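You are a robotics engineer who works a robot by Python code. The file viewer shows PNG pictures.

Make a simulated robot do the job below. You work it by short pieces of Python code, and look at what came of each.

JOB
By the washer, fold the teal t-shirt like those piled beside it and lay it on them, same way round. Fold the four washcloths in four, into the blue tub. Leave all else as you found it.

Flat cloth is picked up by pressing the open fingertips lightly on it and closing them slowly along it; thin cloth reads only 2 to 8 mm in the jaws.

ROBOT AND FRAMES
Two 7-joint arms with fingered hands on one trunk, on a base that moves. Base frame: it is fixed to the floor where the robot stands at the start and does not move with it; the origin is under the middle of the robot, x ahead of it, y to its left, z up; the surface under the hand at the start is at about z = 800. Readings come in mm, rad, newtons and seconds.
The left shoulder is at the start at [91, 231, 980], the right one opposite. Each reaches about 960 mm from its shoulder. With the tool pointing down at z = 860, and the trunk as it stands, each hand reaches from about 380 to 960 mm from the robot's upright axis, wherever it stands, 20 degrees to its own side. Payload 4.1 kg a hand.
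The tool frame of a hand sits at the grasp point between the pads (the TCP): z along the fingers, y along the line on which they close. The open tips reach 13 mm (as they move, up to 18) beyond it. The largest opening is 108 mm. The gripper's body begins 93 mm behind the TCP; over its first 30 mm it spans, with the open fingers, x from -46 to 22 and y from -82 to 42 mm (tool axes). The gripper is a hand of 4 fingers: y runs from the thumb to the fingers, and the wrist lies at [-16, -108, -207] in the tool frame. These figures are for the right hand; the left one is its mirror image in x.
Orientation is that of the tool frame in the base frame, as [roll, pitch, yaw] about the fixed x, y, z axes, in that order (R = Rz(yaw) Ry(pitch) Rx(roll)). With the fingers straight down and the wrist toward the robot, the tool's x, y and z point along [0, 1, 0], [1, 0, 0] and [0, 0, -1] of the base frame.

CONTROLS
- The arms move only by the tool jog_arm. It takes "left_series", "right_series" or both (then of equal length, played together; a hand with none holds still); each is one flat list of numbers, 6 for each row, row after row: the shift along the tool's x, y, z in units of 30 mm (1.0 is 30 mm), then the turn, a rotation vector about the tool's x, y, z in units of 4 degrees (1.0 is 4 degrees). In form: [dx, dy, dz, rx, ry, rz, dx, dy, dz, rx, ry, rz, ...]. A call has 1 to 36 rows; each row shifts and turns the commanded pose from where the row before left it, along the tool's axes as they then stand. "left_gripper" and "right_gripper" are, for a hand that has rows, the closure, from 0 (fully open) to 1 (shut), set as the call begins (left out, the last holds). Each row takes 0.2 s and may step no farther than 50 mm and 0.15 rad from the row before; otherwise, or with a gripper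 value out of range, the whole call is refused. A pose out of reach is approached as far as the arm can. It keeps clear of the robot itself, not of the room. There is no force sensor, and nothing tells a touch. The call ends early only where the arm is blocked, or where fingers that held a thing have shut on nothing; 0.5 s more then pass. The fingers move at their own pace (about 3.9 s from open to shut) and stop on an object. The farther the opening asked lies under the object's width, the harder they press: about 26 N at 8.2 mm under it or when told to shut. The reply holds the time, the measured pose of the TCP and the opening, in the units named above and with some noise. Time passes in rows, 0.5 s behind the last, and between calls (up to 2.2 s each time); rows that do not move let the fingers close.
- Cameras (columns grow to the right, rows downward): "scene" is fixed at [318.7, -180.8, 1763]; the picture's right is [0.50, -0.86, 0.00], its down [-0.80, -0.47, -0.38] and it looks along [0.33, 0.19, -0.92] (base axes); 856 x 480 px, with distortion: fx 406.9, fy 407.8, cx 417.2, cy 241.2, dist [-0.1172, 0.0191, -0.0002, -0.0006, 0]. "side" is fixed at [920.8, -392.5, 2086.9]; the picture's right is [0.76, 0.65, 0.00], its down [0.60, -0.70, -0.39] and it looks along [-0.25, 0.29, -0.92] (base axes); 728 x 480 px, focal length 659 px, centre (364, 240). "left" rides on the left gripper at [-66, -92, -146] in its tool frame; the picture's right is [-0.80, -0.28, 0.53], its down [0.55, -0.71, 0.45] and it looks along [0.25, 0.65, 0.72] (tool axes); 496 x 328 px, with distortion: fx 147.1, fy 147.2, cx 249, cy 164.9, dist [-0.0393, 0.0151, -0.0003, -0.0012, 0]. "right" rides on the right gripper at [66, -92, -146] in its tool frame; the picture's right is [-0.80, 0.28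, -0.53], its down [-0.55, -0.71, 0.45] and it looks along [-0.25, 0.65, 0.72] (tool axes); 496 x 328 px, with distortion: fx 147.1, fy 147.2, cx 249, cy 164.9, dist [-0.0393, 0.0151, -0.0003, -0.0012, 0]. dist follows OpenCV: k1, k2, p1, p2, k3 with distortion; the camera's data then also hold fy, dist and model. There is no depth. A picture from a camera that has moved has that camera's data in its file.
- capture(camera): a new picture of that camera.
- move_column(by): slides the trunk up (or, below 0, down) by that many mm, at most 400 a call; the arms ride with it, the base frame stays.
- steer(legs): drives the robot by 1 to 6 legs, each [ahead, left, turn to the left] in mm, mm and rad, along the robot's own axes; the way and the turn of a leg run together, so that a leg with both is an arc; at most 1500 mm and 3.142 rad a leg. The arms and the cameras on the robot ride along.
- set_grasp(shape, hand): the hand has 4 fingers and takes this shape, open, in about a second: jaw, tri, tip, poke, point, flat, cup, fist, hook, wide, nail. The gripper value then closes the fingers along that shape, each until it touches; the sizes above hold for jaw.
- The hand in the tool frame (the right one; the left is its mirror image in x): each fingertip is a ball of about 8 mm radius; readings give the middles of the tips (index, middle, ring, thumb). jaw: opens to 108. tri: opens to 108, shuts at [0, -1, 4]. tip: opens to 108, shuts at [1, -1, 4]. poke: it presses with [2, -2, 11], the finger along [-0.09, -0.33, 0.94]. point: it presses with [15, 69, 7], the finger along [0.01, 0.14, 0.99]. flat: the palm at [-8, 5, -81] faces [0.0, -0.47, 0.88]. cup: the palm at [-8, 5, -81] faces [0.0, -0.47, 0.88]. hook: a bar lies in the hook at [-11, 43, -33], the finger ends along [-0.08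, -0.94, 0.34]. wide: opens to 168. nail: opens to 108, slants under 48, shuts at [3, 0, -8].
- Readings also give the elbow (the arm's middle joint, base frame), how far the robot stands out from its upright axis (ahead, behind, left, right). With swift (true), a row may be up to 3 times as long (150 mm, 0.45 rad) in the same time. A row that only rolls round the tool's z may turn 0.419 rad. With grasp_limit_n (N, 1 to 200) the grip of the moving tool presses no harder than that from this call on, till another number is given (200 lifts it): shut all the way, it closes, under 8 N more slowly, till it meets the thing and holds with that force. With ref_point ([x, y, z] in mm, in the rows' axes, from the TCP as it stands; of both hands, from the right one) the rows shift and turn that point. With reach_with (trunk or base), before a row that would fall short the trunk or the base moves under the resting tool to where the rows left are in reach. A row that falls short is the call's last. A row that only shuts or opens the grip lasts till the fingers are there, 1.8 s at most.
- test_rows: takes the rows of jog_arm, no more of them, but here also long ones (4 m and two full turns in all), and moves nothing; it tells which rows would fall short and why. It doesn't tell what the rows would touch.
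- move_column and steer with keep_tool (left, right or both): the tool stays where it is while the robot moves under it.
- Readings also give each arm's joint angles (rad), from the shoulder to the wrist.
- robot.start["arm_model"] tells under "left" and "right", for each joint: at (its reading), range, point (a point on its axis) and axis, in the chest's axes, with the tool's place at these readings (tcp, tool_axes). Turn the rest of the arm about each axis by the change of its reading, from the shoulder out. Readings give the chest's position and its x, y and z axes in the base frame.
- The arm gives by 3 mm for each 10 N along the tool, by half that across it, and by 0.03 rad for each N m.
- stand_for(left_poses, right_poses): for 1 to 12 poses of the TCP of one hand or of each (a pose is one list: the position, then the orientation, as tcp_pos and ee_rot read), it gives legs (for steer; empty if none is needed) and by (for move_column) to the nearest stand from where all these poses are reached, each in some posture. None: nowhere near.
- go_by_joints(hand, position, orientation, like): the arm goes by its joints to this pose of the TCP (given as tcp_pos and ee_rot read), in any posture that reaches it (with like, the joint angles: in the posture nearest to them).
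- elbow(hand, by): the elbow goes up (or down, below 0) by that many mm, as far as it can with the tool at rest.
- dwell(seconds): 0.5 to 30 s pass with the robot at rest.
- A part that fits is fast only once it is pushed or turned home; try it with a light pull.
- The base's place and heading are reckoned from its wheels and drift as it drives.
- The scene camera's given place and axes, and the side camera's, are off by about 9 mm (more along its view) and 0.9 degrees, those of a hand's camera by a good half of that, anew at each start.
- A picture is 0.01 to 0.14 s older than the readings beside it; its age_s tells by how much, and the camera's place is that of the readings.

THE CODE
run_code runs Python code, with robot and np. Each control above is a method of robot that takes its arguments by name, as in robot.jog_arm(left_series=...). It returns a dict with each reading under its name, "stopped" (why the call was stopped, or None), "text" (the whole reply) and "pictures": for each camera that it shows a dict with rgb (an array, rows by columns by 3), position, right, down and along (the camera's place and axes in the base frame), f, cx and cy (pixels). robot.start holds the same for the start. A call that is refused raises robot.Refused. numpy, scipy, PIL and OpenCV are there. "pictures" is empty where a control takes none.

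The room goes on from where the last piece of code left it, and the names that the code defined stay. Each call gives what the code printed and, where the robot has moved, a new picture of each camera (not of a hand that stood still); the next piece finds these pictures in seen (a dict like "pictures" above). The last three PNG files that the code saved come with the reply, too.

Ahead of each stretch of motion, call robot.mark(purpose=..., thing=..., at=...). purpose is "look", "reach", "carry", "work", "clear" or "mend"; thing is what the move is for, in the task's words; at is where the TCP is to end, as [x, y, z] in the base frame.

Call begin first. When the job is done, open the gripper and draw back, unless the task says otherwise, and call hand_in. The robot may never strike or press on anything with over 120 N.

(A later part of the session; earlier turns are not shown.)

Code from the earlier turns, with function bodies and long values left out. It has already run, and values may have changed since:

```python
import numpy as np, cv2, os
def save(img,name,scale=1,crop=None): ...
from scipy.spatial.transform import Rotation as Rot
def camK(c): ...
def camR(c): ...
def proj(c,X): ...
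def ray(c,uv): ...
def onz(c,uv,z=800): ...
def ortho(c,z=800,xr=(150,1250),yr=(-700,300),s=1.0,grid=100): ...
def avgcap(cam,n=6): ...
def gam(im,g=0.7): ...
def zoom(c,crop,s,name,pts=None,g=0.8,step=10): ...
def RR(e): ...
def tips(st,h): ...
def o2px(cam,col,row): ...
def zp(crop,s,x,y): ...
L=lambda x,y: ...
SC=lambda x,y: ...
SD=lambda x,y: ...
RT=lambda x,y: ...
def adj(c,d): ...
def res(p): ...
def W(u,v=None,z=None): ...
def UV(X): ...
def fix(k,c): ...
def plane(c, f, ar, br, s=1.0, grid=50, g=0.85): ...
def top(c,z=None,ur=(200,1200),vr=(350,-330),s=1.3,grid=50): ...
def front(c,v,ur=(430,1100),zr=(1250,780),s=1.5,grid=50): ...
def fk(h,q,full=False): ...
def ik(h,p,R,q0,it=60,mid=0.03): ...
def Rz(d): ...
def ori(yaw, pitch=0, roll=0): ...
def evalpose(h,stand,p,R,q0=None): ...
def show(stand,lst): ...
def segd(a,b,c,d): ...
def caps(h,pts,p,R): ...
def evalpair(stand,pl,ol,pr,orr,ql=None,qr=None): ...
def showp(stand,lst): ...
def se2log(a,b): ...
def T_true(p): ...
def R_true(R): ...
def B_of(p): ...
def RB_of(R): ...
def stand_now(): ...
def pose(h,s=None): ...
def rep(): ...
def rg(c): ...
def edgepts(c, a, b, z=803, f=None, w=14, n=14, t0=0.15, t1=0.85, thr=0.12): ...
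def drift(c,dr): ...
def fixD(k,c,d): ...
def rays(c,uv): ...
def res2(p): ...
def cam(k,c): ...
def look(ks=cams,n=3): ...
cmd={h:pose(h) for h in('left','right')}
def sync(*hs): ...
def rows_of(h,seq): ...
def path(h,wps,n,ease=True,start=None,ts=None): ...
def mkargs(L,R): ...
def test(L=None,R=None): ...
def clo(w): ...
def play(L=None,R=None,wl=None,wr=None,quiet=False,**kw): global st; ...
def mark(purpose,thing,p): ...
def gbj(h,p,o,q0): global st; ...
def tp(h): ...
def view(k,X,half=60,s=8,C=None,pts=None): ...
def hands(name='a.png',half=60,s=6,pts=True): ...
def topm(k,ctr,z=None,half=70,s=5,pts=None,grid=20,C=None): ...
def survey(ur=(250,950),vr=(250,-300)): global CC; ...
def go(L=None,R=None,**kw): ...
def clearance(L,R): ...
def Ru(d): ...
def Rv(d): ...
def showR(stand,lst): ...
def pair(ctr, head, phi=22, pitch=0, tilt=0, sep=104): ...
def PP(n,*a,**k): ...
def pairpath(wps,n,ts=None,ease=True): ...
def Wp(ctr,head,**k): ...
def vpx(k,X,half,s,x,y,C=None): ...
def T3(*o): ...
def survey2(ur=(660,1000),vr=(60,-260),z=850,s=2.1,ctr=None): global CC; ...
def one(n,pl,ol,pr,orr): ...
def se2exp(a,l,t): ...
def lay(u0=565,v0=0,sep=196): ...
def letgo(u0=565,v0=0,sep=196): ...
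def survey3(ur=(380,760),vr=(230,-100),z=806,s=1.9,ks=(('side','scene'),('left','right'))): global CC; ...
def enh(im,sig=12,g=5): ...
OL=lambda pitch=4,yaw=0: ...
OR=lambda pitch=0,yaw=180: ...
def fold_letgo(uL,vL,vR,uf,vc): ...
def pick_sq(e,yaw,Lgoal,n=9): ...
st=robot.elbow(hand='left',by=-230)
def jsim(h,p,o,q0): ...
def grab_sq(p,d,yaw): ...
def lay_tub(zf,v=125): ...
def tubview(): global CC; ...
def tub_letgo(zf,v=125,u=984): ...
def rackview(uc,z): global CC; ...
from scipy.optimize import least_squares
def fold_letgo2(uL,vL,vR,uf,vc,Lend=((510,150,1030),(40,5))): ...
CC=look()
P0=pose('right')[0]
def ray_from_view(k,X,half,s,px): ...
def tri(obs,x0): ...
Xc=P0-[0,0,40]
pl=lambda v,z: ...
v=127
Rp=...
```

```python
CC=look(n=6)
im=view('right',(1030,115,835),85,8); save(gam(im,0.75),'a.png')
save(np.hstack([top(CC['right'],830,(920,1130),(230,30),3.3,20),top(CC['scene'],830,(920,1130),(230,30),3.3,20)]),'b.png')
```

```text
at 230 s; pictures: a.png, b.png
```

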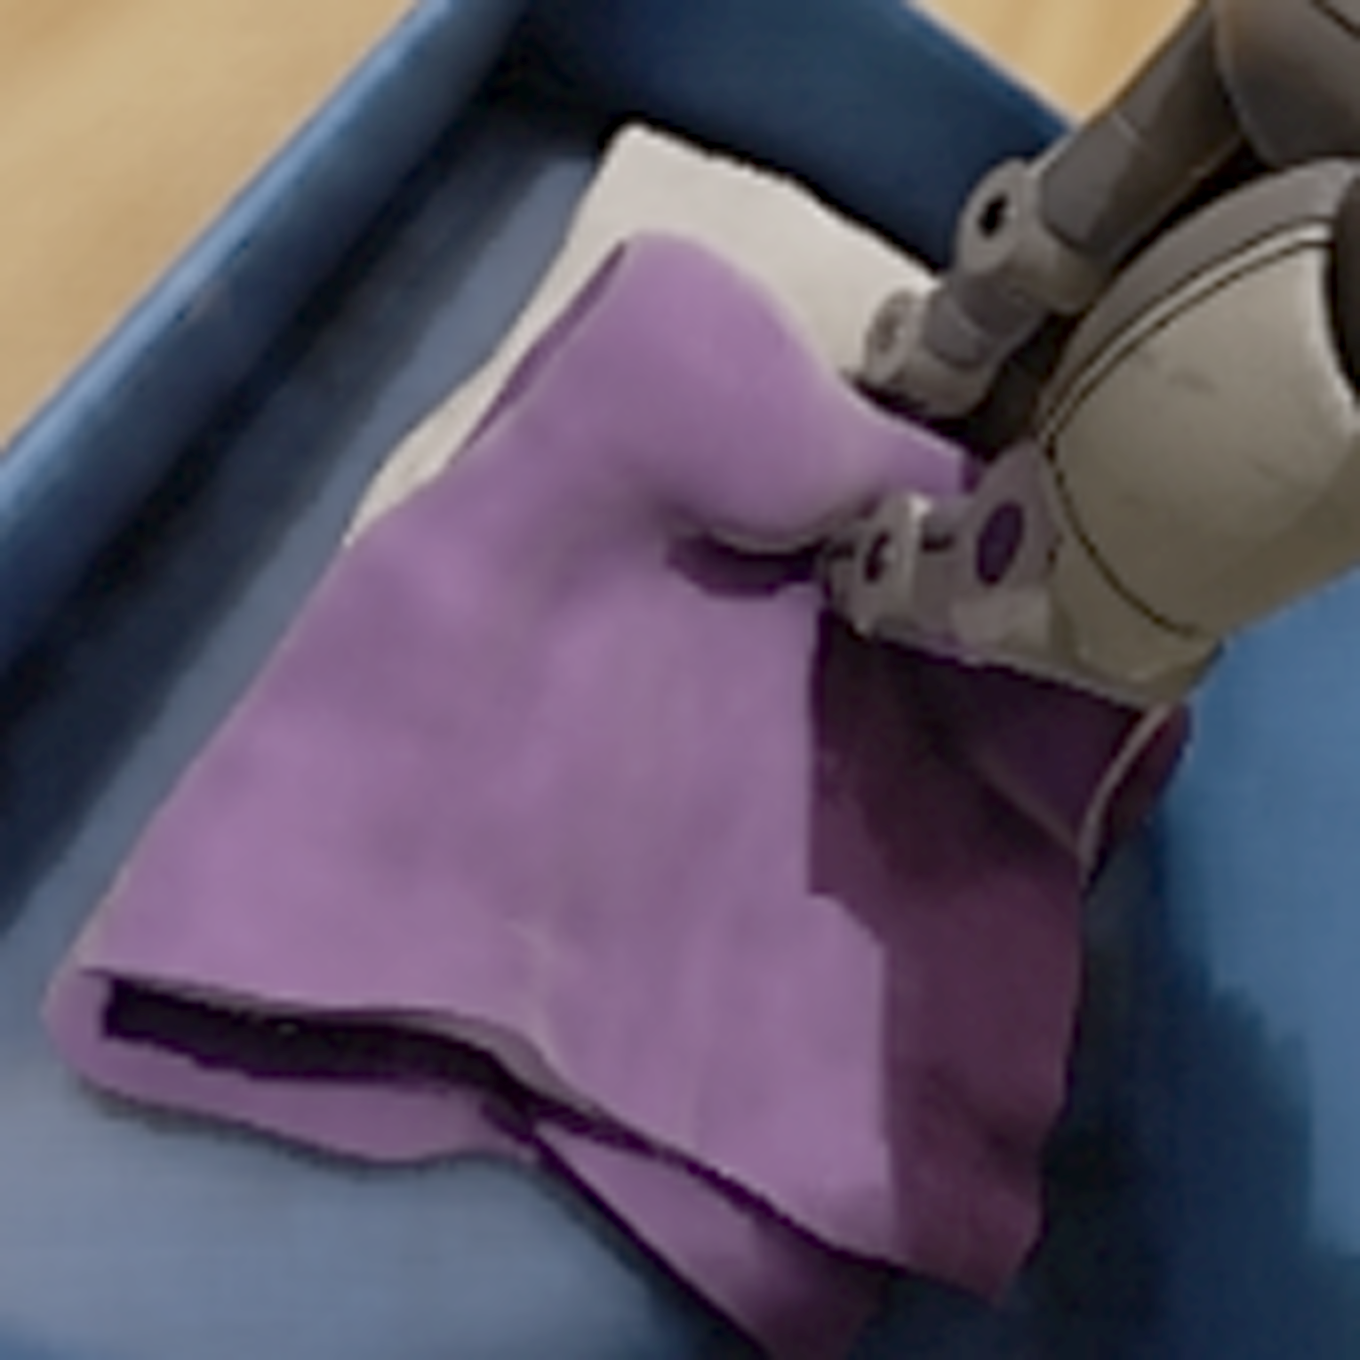

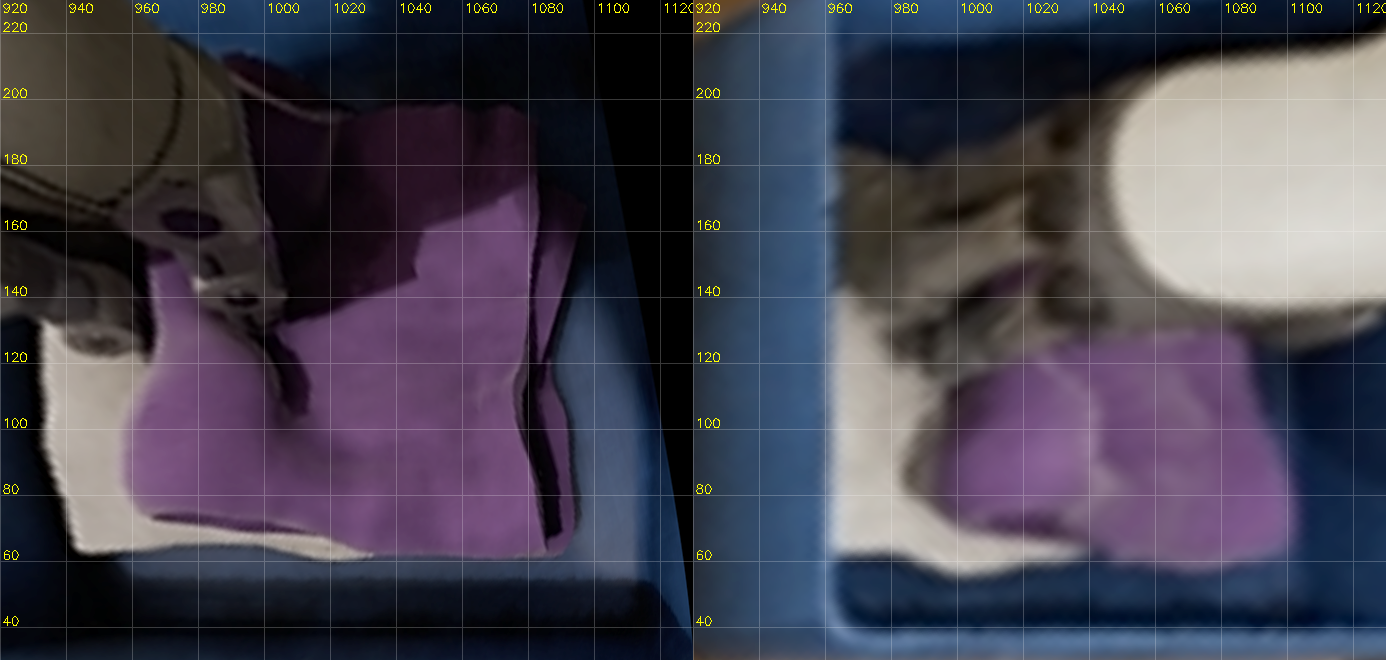

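```python
ok=go(None,path('right',[((976,v,853),(180,16))],4)); rep()
CC=look(n=6)
im=view('right',(1030,115,835),85,8); save(gam(im,0.75),'a.png')
save(np.hstack([top(CC['right'],830,(920,1130),(230,30),3.3,20),top(CC['scene'],830,(920,1130),(230,30),3.3,20)]),'b.png')
```

```text
right at [977.6 127.  854.4] off [ 1.6 -0.   1.4] rot [ 0.1 -0.4 -0. ] open 0.0 tips [[10.0, 4.0, 4.0], [-10.0, 6.0, 7.0], [-26.0, 2.0, 1.0], [-0.0, -20.0, 4.0]]
t 231.5 stopped None stand [ 691.7 -589.3   90.2 1124.2]
  left [ 512.3  150.8 1029.9] z [ 0.07  0.06 -1.  ] y [0.77 0.64 0.09] open 37.1 q [ 1.94  1.06 -1.9   1.62  2.2  -0.55 -0.23] elbow [ 255. -219. 1319.]
  right [977.6 127.  854.4] z [-0.27  0.   -0.96] y [-0.96 -0.    0.27] open 0.0 q [ 1.02  0.9  -0.71  1.09  2.1  -1.43 -1.31] elbow [1160. -203. 1049.]
at 232 s; pictures: scene, right, side, a.png, b.png
```

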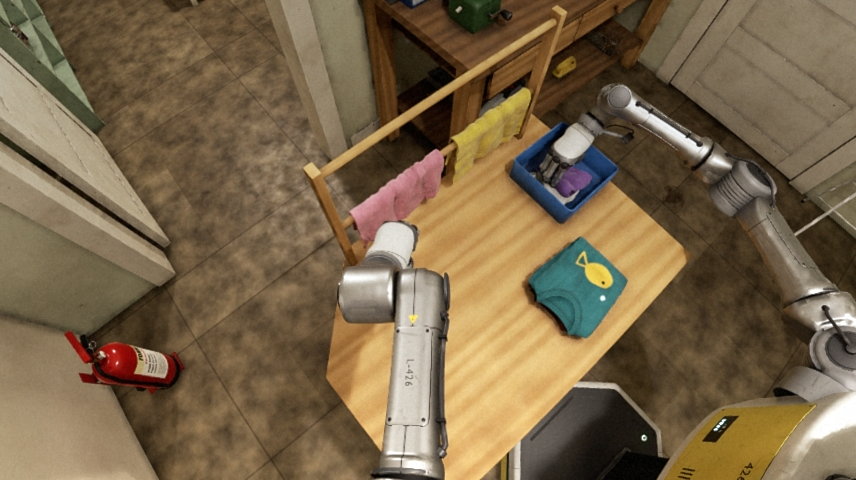

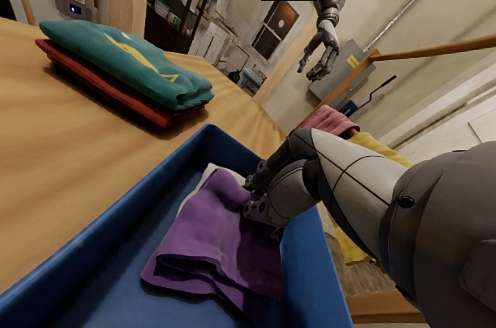

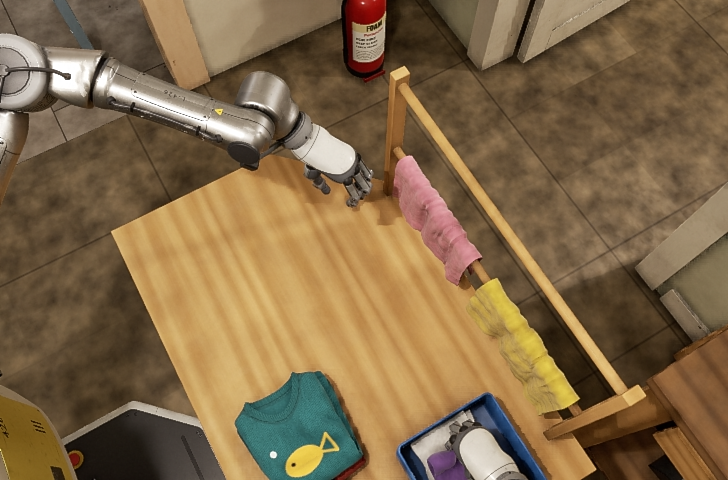

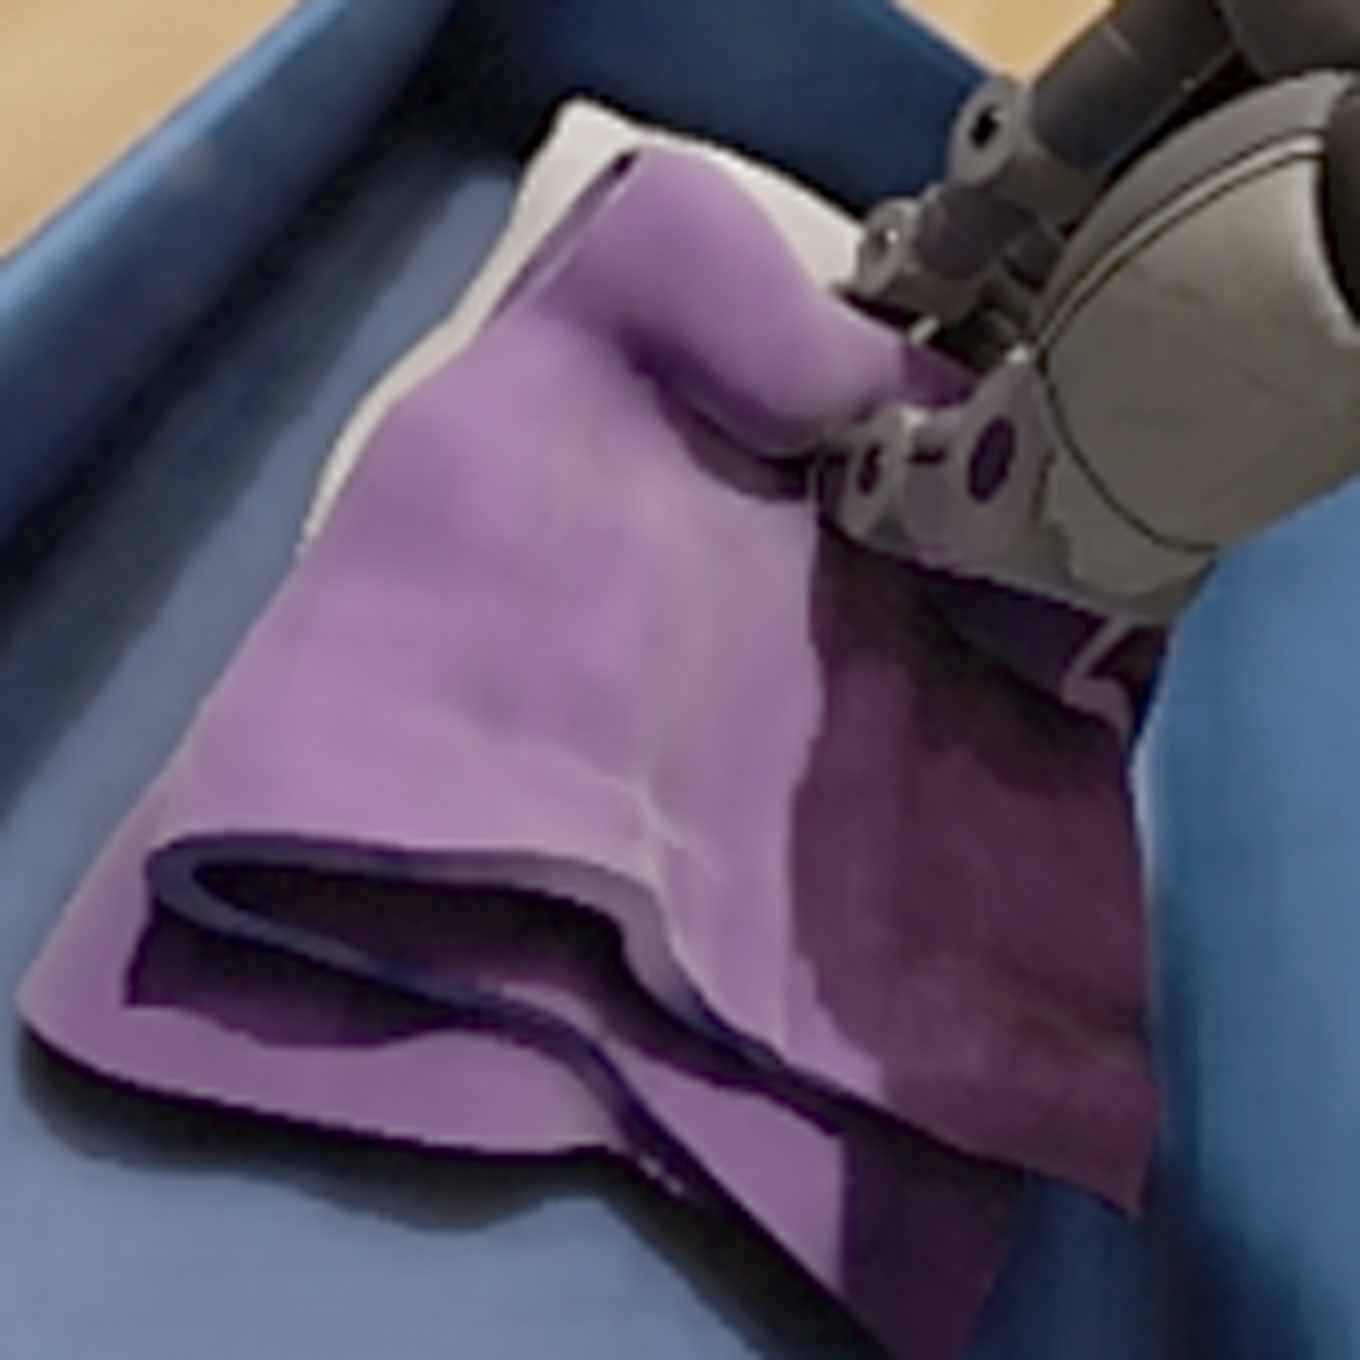

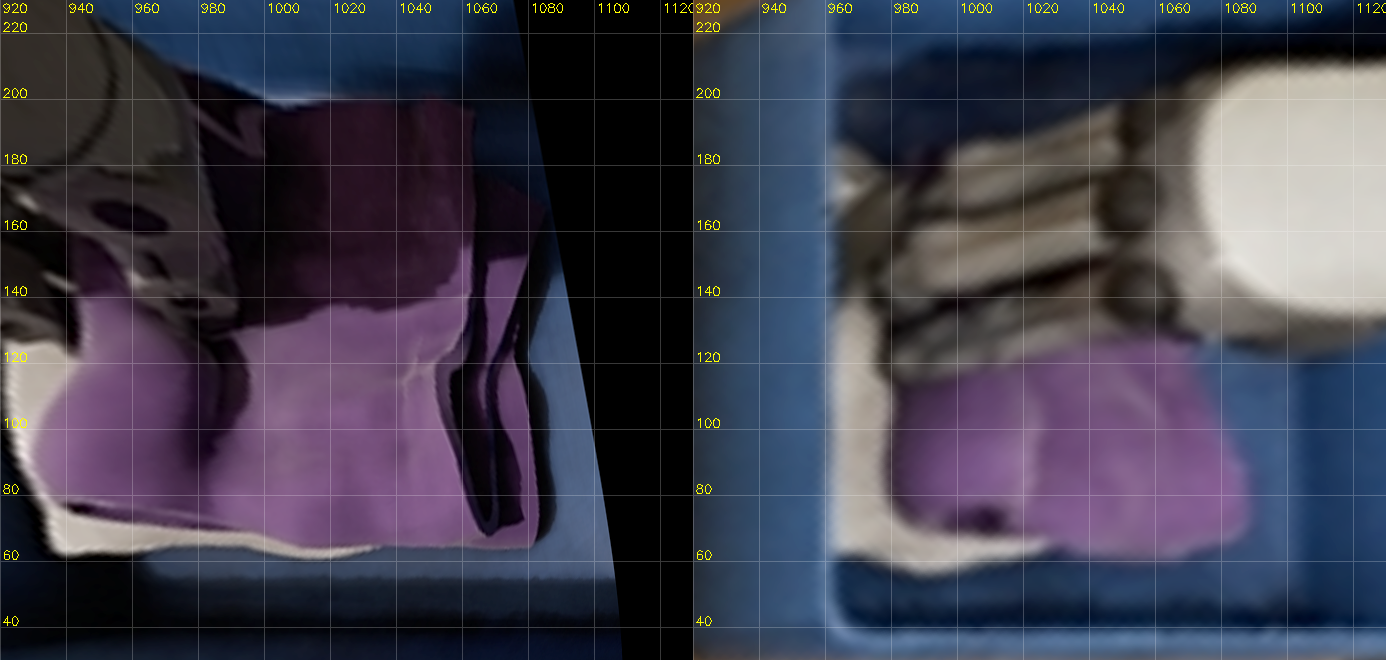

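```python
mark('clear','purple washcloth',(965,115,1000))
u=976
Rp=path('right',[((u-2,v,858),(180,18)),((u-8,v,870),(180,22)),((u-9,v,915),(180,22)),((u-10,v-12,1000),(168,15))],12,ts=[0,.3,.5,.7,1],ease=False)
ok=go(None,Rp,wr=26); rep(); tubview()
save(np.hstack([top(CC[k],845,(920,1130),(230,30),3.3,20) for k in('right','scene')]),'b.png')
```

```text
right at [ 965.9  115.3 1000.7] off [-0.1  0.3  0.7] rot [ 0.1 -0.4  0.3] open 26.9 tips [[9.0, 21.0, 3.0], [-10.0, 21.0, 4.0], [-27.0, 21.0, -1.0], [-1.0, -22.0, 3.0]]
t 235.0 stopped None stand [ 691.7 -589.3   90.2 1124.3]
  left [ 512.4  151.3 1029.3] z [ 0.07  0.06 -1.  ] y [0.77 0.64 0.09] open 37.1 q [ 1.94  1.06 -1.9   1.62  2.2  -0.55 -0.23] elbow [ 255. -219. 1319.]
  right [ 965.9  115.3 1000.7] z [-0.25  0.05 -0.97] y [-0.95  0.2   0.25] open 26.9 q [ 1.11  1.11 -0.69  1.44  2.11 -1.28 -0.86] elbow [1207. -234. 1116.]
at 235 s; pictures: scene, right, side, a.png, b.png
```

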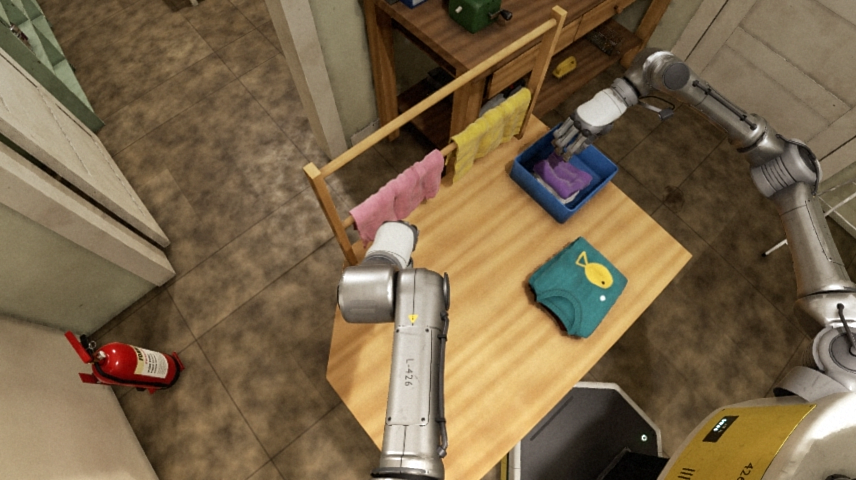

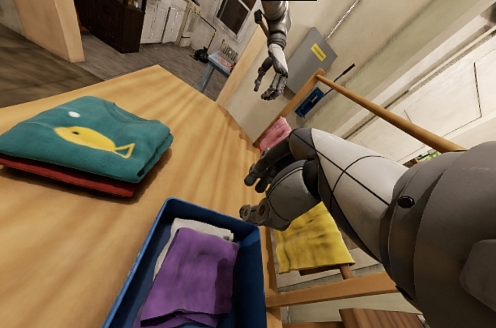

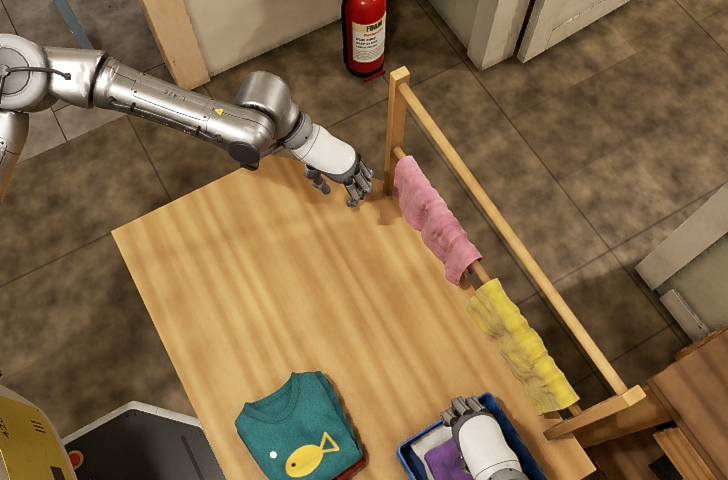

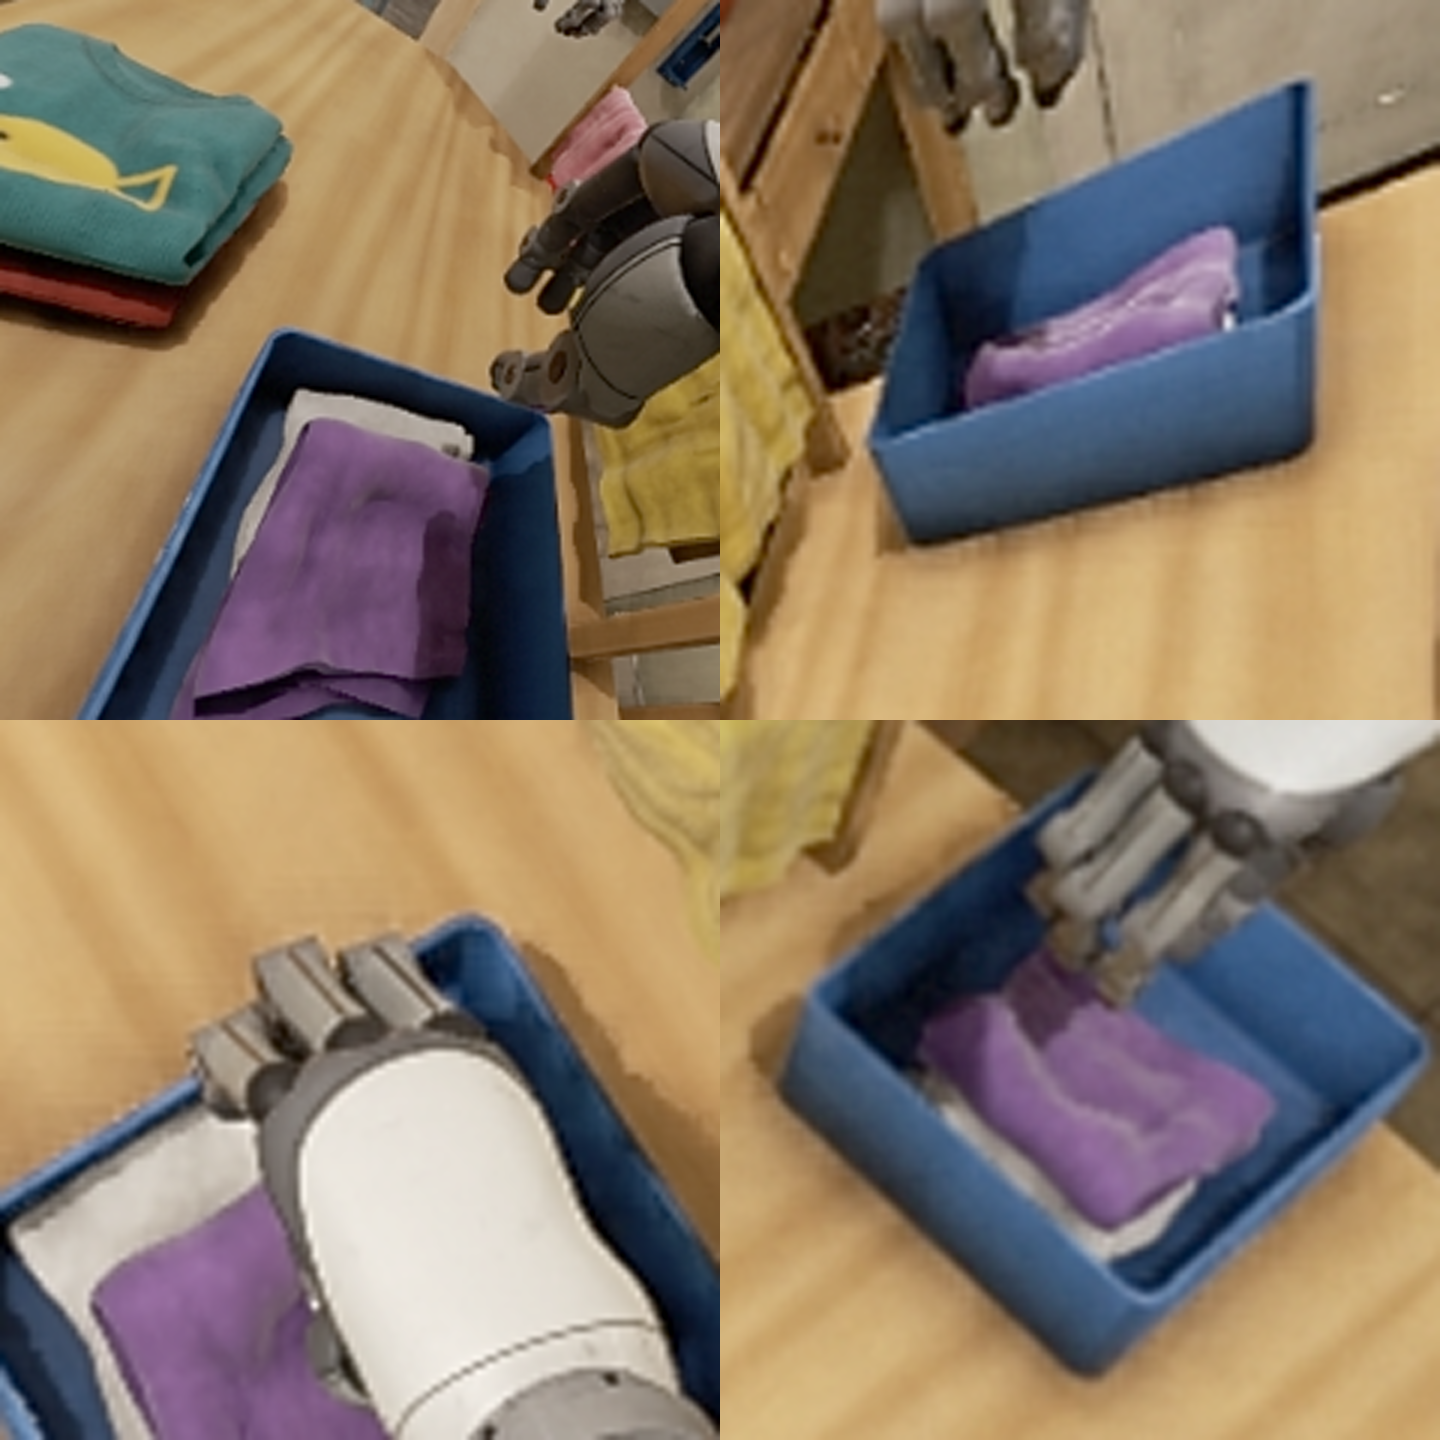

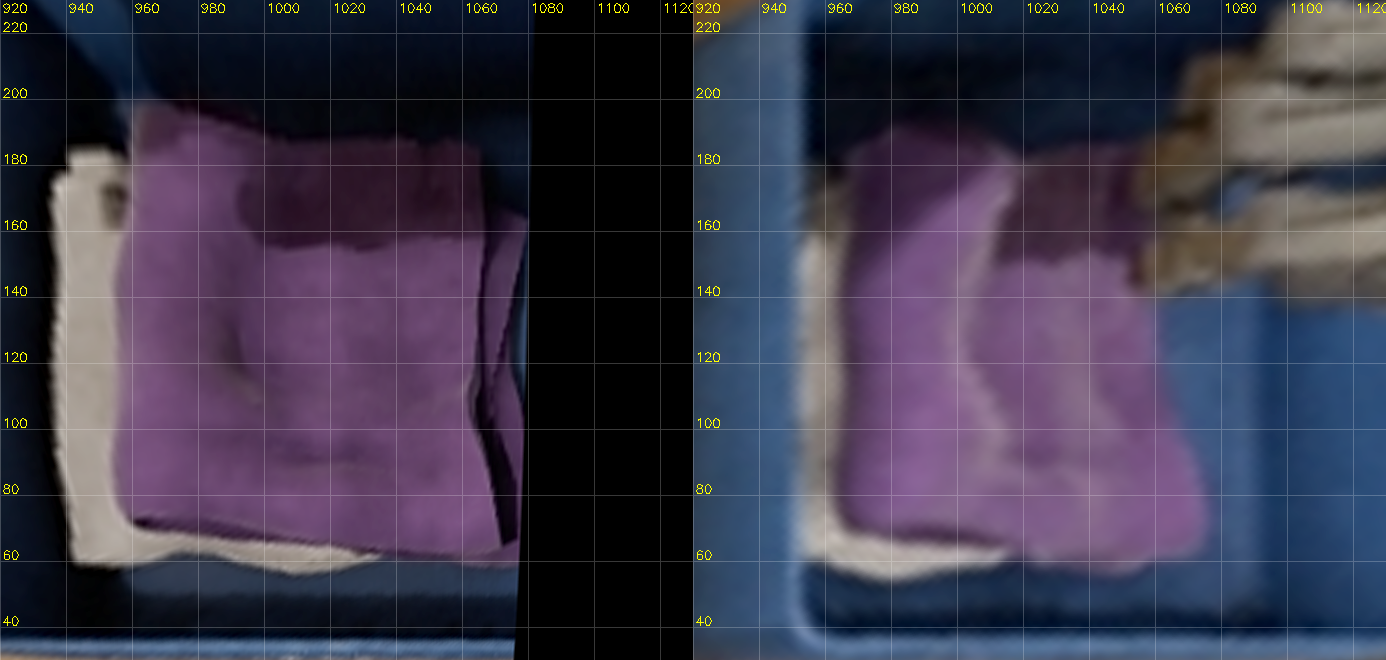

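```python
save(np.hstack([front(CC[k],295,(440,800),(1060,820),2,20) for k in('side','scene')]),'b.png')
uc,zr=614,991
(pl_,Rl_),(pr_,Rr_)=pair((uc,240,1028),90,phi=3,pitch=58,sep=184)
Lp=path('left',[((505,150,1020),(78,6)),((515,185,1030),(86,36)),(pl_,Rl_)],20)
Rp=path('right',[((860,120,1030),(130,20)),((750,170,1035),(100,42)),(pr_,Rr_)],20)
print(clearance(Lp,Rp)); print(test(Lp,Rp))
```

```text
[358. 358. 352. 345. 338. 329. 319. 303. 281. 266. 245. 211. 176. 143. 115.  93.  75.  59.  45.  34.]
every row is in reach
left fingertips at the last pose, as now bent (base frame): [[579.0, 77.0, 1047.0], [561.0, 83.0, 1047.0], [543.0, 87.0, 1049.0], [559.0, 54.0, 1005.0]]
right fingertips at the last pose, as now bent (base frame): [[731.0, 22.0, 1043.0], [750.0, 18.0, 1043.0], [765.0, 10.0, 1046.0], [735.0, -3.0, 1007.0]]
at 235 s; pictures: scene, side, b.png
```

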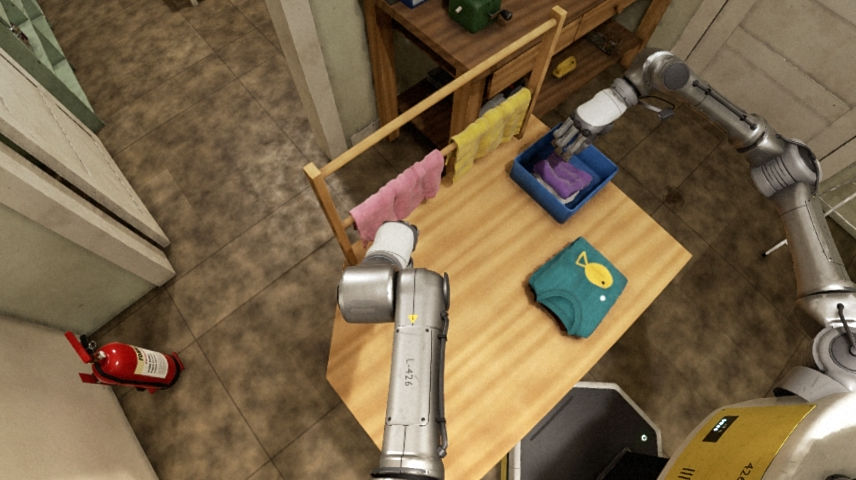

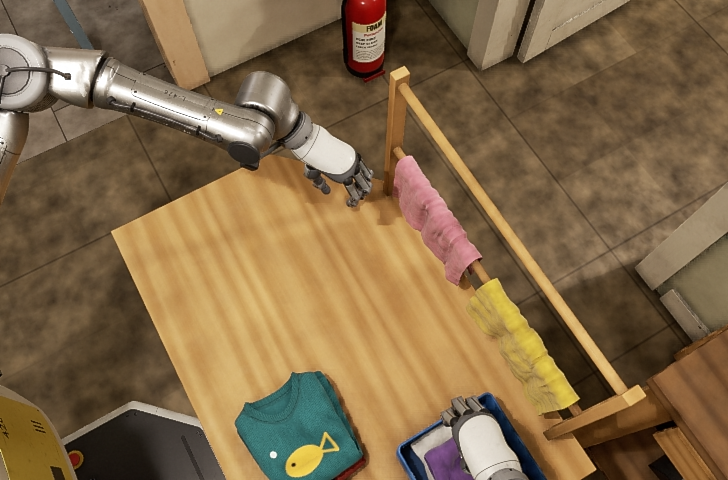

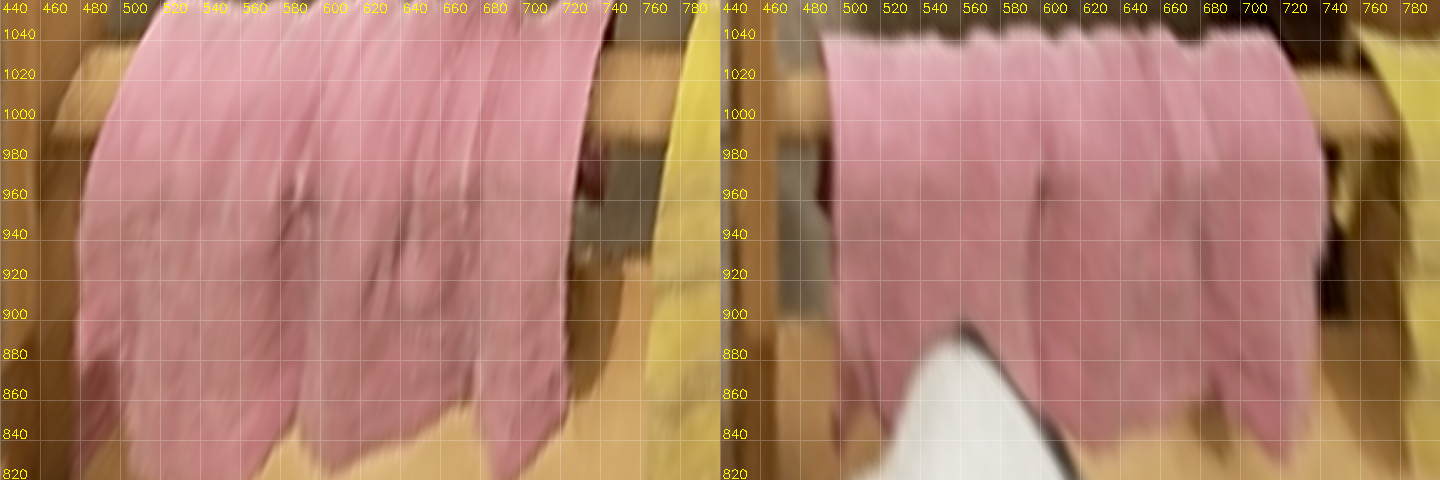

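```python
def qtrace(h,P):
    q=st[h+'_joint angles']; sd=stand_now(); out=[]
    for p_,R_ in P:
        q=evalpose(h,sd,p_,R_,q)[0]; out.append(q)
    return np.round(out,2)
print(qtrace('left',Lp)[::2])
mx=lambda P,h: (max(np.linalg.norm(a[0]-b[0]) for a,b in zip([cmd[h]]+P[:-1],P)), max(np.linalg.norm(Rot.from_matrix(a[1].T@b[1]).as_rotvec()) for a,b in zip([cmd[h]]+P[:-1],P)))
print(mx(Lp,'left'),mx(Rp,'right'))
Q=qtrace('left',Lp)
if np.abs(Q[:,5]).min()>0.12:
    mark('reach','pink washcloth',(522,297,995))
    ok=go(Lp,Rp,wl=46,wr=46); rep(); rackview(uc,zr)
```

```text
[[ 1.65  1.12 -1.5   1.67  1.8  -0.74  0.05]
 [ 1.5   1.12 -1.3   1.73  1.55 -0.84  0.29]
 [ 1.48  1.12 -1.32  1.8   1.36 -0.86  0.56]
 [ 1.47  1.11 -1.32  1.84  1.18 -0.94  0.84]
 [ 1.45  1.1  -1.32  1.89  1.01 -1.05  1.1 ]
 [ 1.35  1.1  -1.3   1.96  0.67 -1.03  1.3 ]
 [ 1.25  1.06 -1.26  1.96  0.35 -1.05  1.45]
 [ 1.14  1.   -1.21  1.9   0.06 -1.05  1.55]
 [ 1.04  0.92 -1.13  1.8  -0.19 -0.99  1.59]
 [ 0.96  0.83 -1.03  1.69 -0.4  -0.91  1.63]]
(np.float64(10.668328025348627), np.float64(0.10188737780915832)) (np.float64(19.63558639027404), np.float64(0.10386002036455441))
  left at [ 523.2  240.9 1027.8] off [ 1.2  0.9 -0.2] rot [ 0.2 -0.3 -0.2] open 46.7 tips [[-9.0, 30.0, 4.0], [10.0, 30.0, 4.0], [28.0, 31.0, 1.0], [2.0, -31.0, 3.0]]
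  right at [ 704.3  238.9 1026.7] off [-1.7 -1.1 -1.3] rot [ 0.  -0.4  0.2] open 45.4 tips [[9.0, 31.0, 4.0], [-10.0, 30.0, 4.0], [-27.0, 31.0, -0.0], [-3.0, -31.0, 4.0]]
t 241.3 stopped None stand [ 691.7 -589.3   90.2 1123.8]
  left [ 523.2  240.9 1027.8] z [ 0.05  0.85 -0.53] y [0.03 0.53 0.85] open 46.7 q [ 0.76  0.58 -0.65  1.63 -0.48 -0.78  1.27] elbow [ 295. -228.  914.]
  right [ 704.3  238.9 1026.7] z [-0.04  0.85 -0.53] y [-0.04  0.53  0.85] open 45.4 q [ 1.    0.44 -0.97  1.51 -0.54 -1.04  1.47] elbow [1009. -165.  957.]
at 241 s; pictures: scene, right, left, side, b.png, a.png
```

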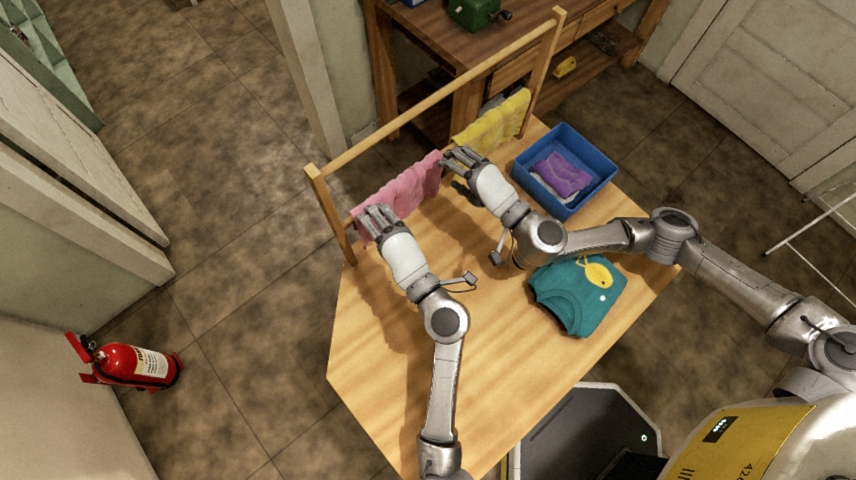

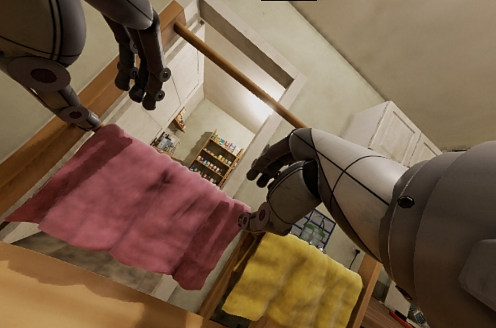

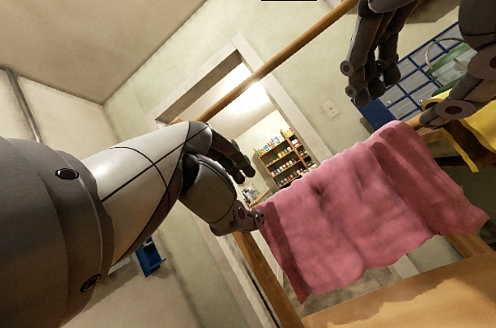

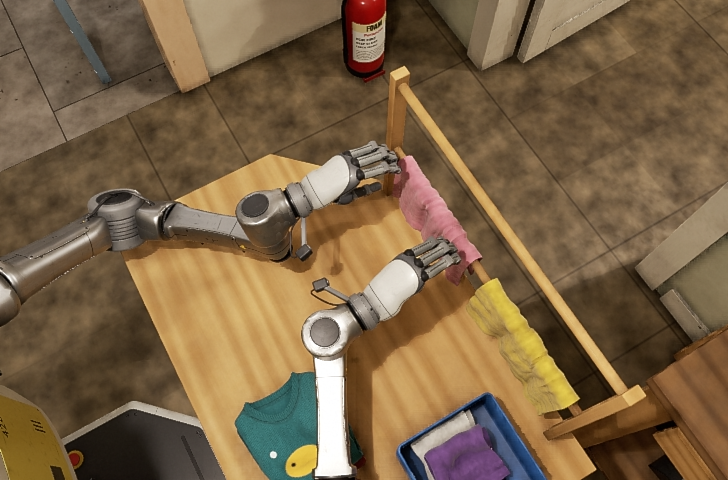

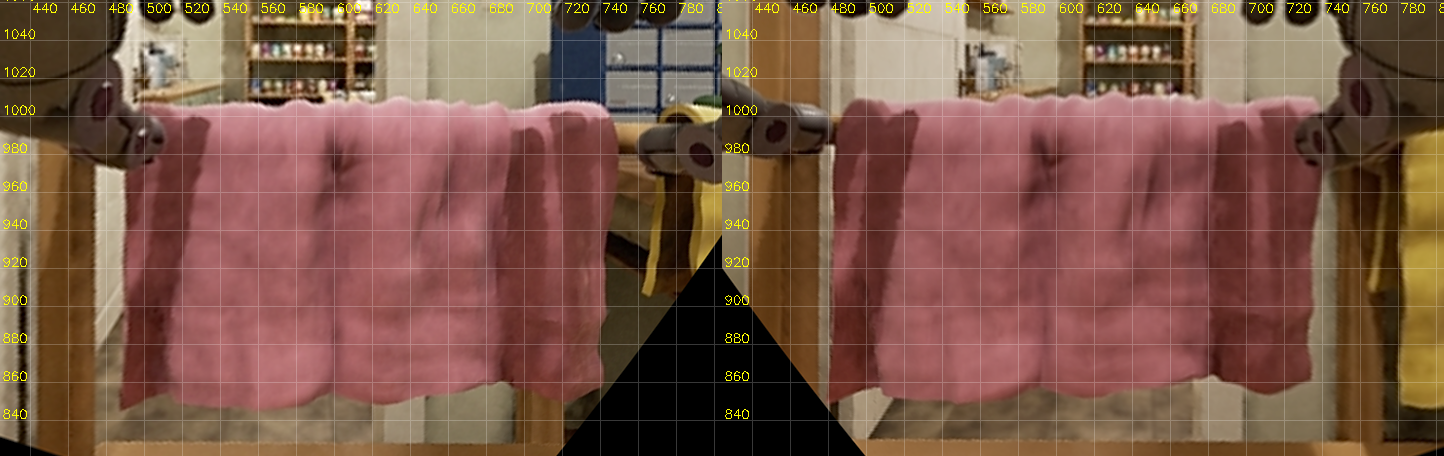

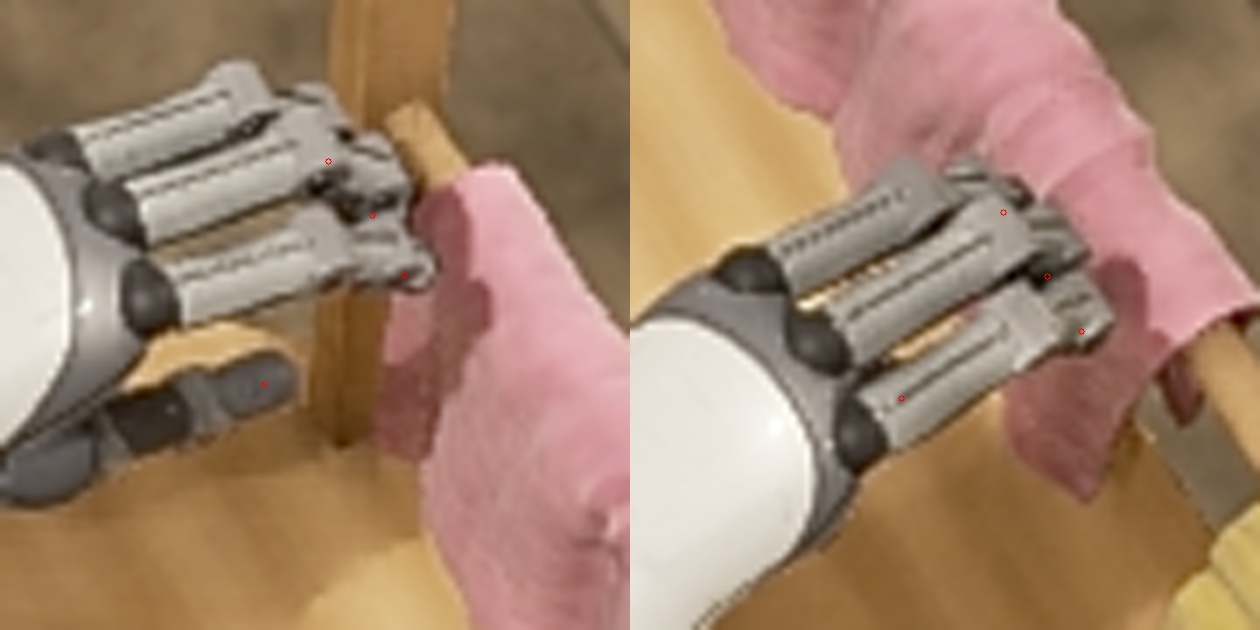

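```python
st=robot.elbow(hand='left',by=150); rep()
sync()
Lp,Rp=pairpath([Wp((uc,297,zr+4),90,phi=2,pitch=58,sep=184)],5)
ok=go(Lp,Rp); rep()
CC=look(); hands('a.png',70,5)
```

```text
t 242.7 stopped None stand [ 691.7 -589.3   90.2 1123.8]
  left [ 523.5  240.8 1027.8] z [ 0.05  0.85 -0.53] y [0.02 0.52 0.85] open 46.7 q [ 1.15  0.92 -1.33  1.65 -0.47 -0.96  1.94] elbow [ 227. -196. 1071.]
  right [ 704.2  238.8 1027. ] z [-0.04  0.85 -0.53] y [-0.04  0.53  0.85] open 45.4 q [ 1.    0.44 -0.97  1.52 -0.54 -1.04  1.47] elbow [1009. -165.  957.]
  left at [522.  298.1 995.3] off [0.  1.1 0.3] rot [ 0.   0.3 -0.2] open 46.7 tips [[-9.0, 30.0, 4.0], [10.0, 30.0, 4.0], [28.0, 31.0, 1.0], [2.0, -31.0, 3.0]]
  right at [706.3 297.3 994.5] off [ 0.3  0.3 -0.5] rot [-0.2  0.1  0.1] open 45.4 tips [[9.0, 31.0, 4.0], [-10.0, 30.0, 4.0], [-27.0, 31.0, -0.0], [-3.0, -31.0, 4.0]]
t 244.8 stopped None stand [ 691.7 -589.3   90.2 1123.3]
  left [522.  298.1 995.3] z [ 0.03  0.85 -0.53] y [0.02 0.53 0.85] open 46.7 q [ 1.15  0.8  -1.34  1.37 -0.55 -0.84  2.03] elbow [ 264. -176. 1053.]
  right [706.3 297.3 994.5] z [-0.03  0.85 -0.53] y [-0.02  0.53  0.85] open 45.4 q [ 1.03  0.38 -0.97  1.22 -0.62 -0.88  1.62] elbow [ 980. -157.  962.]
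at 245 s; pictures: scene, right, left, side, a.png
```

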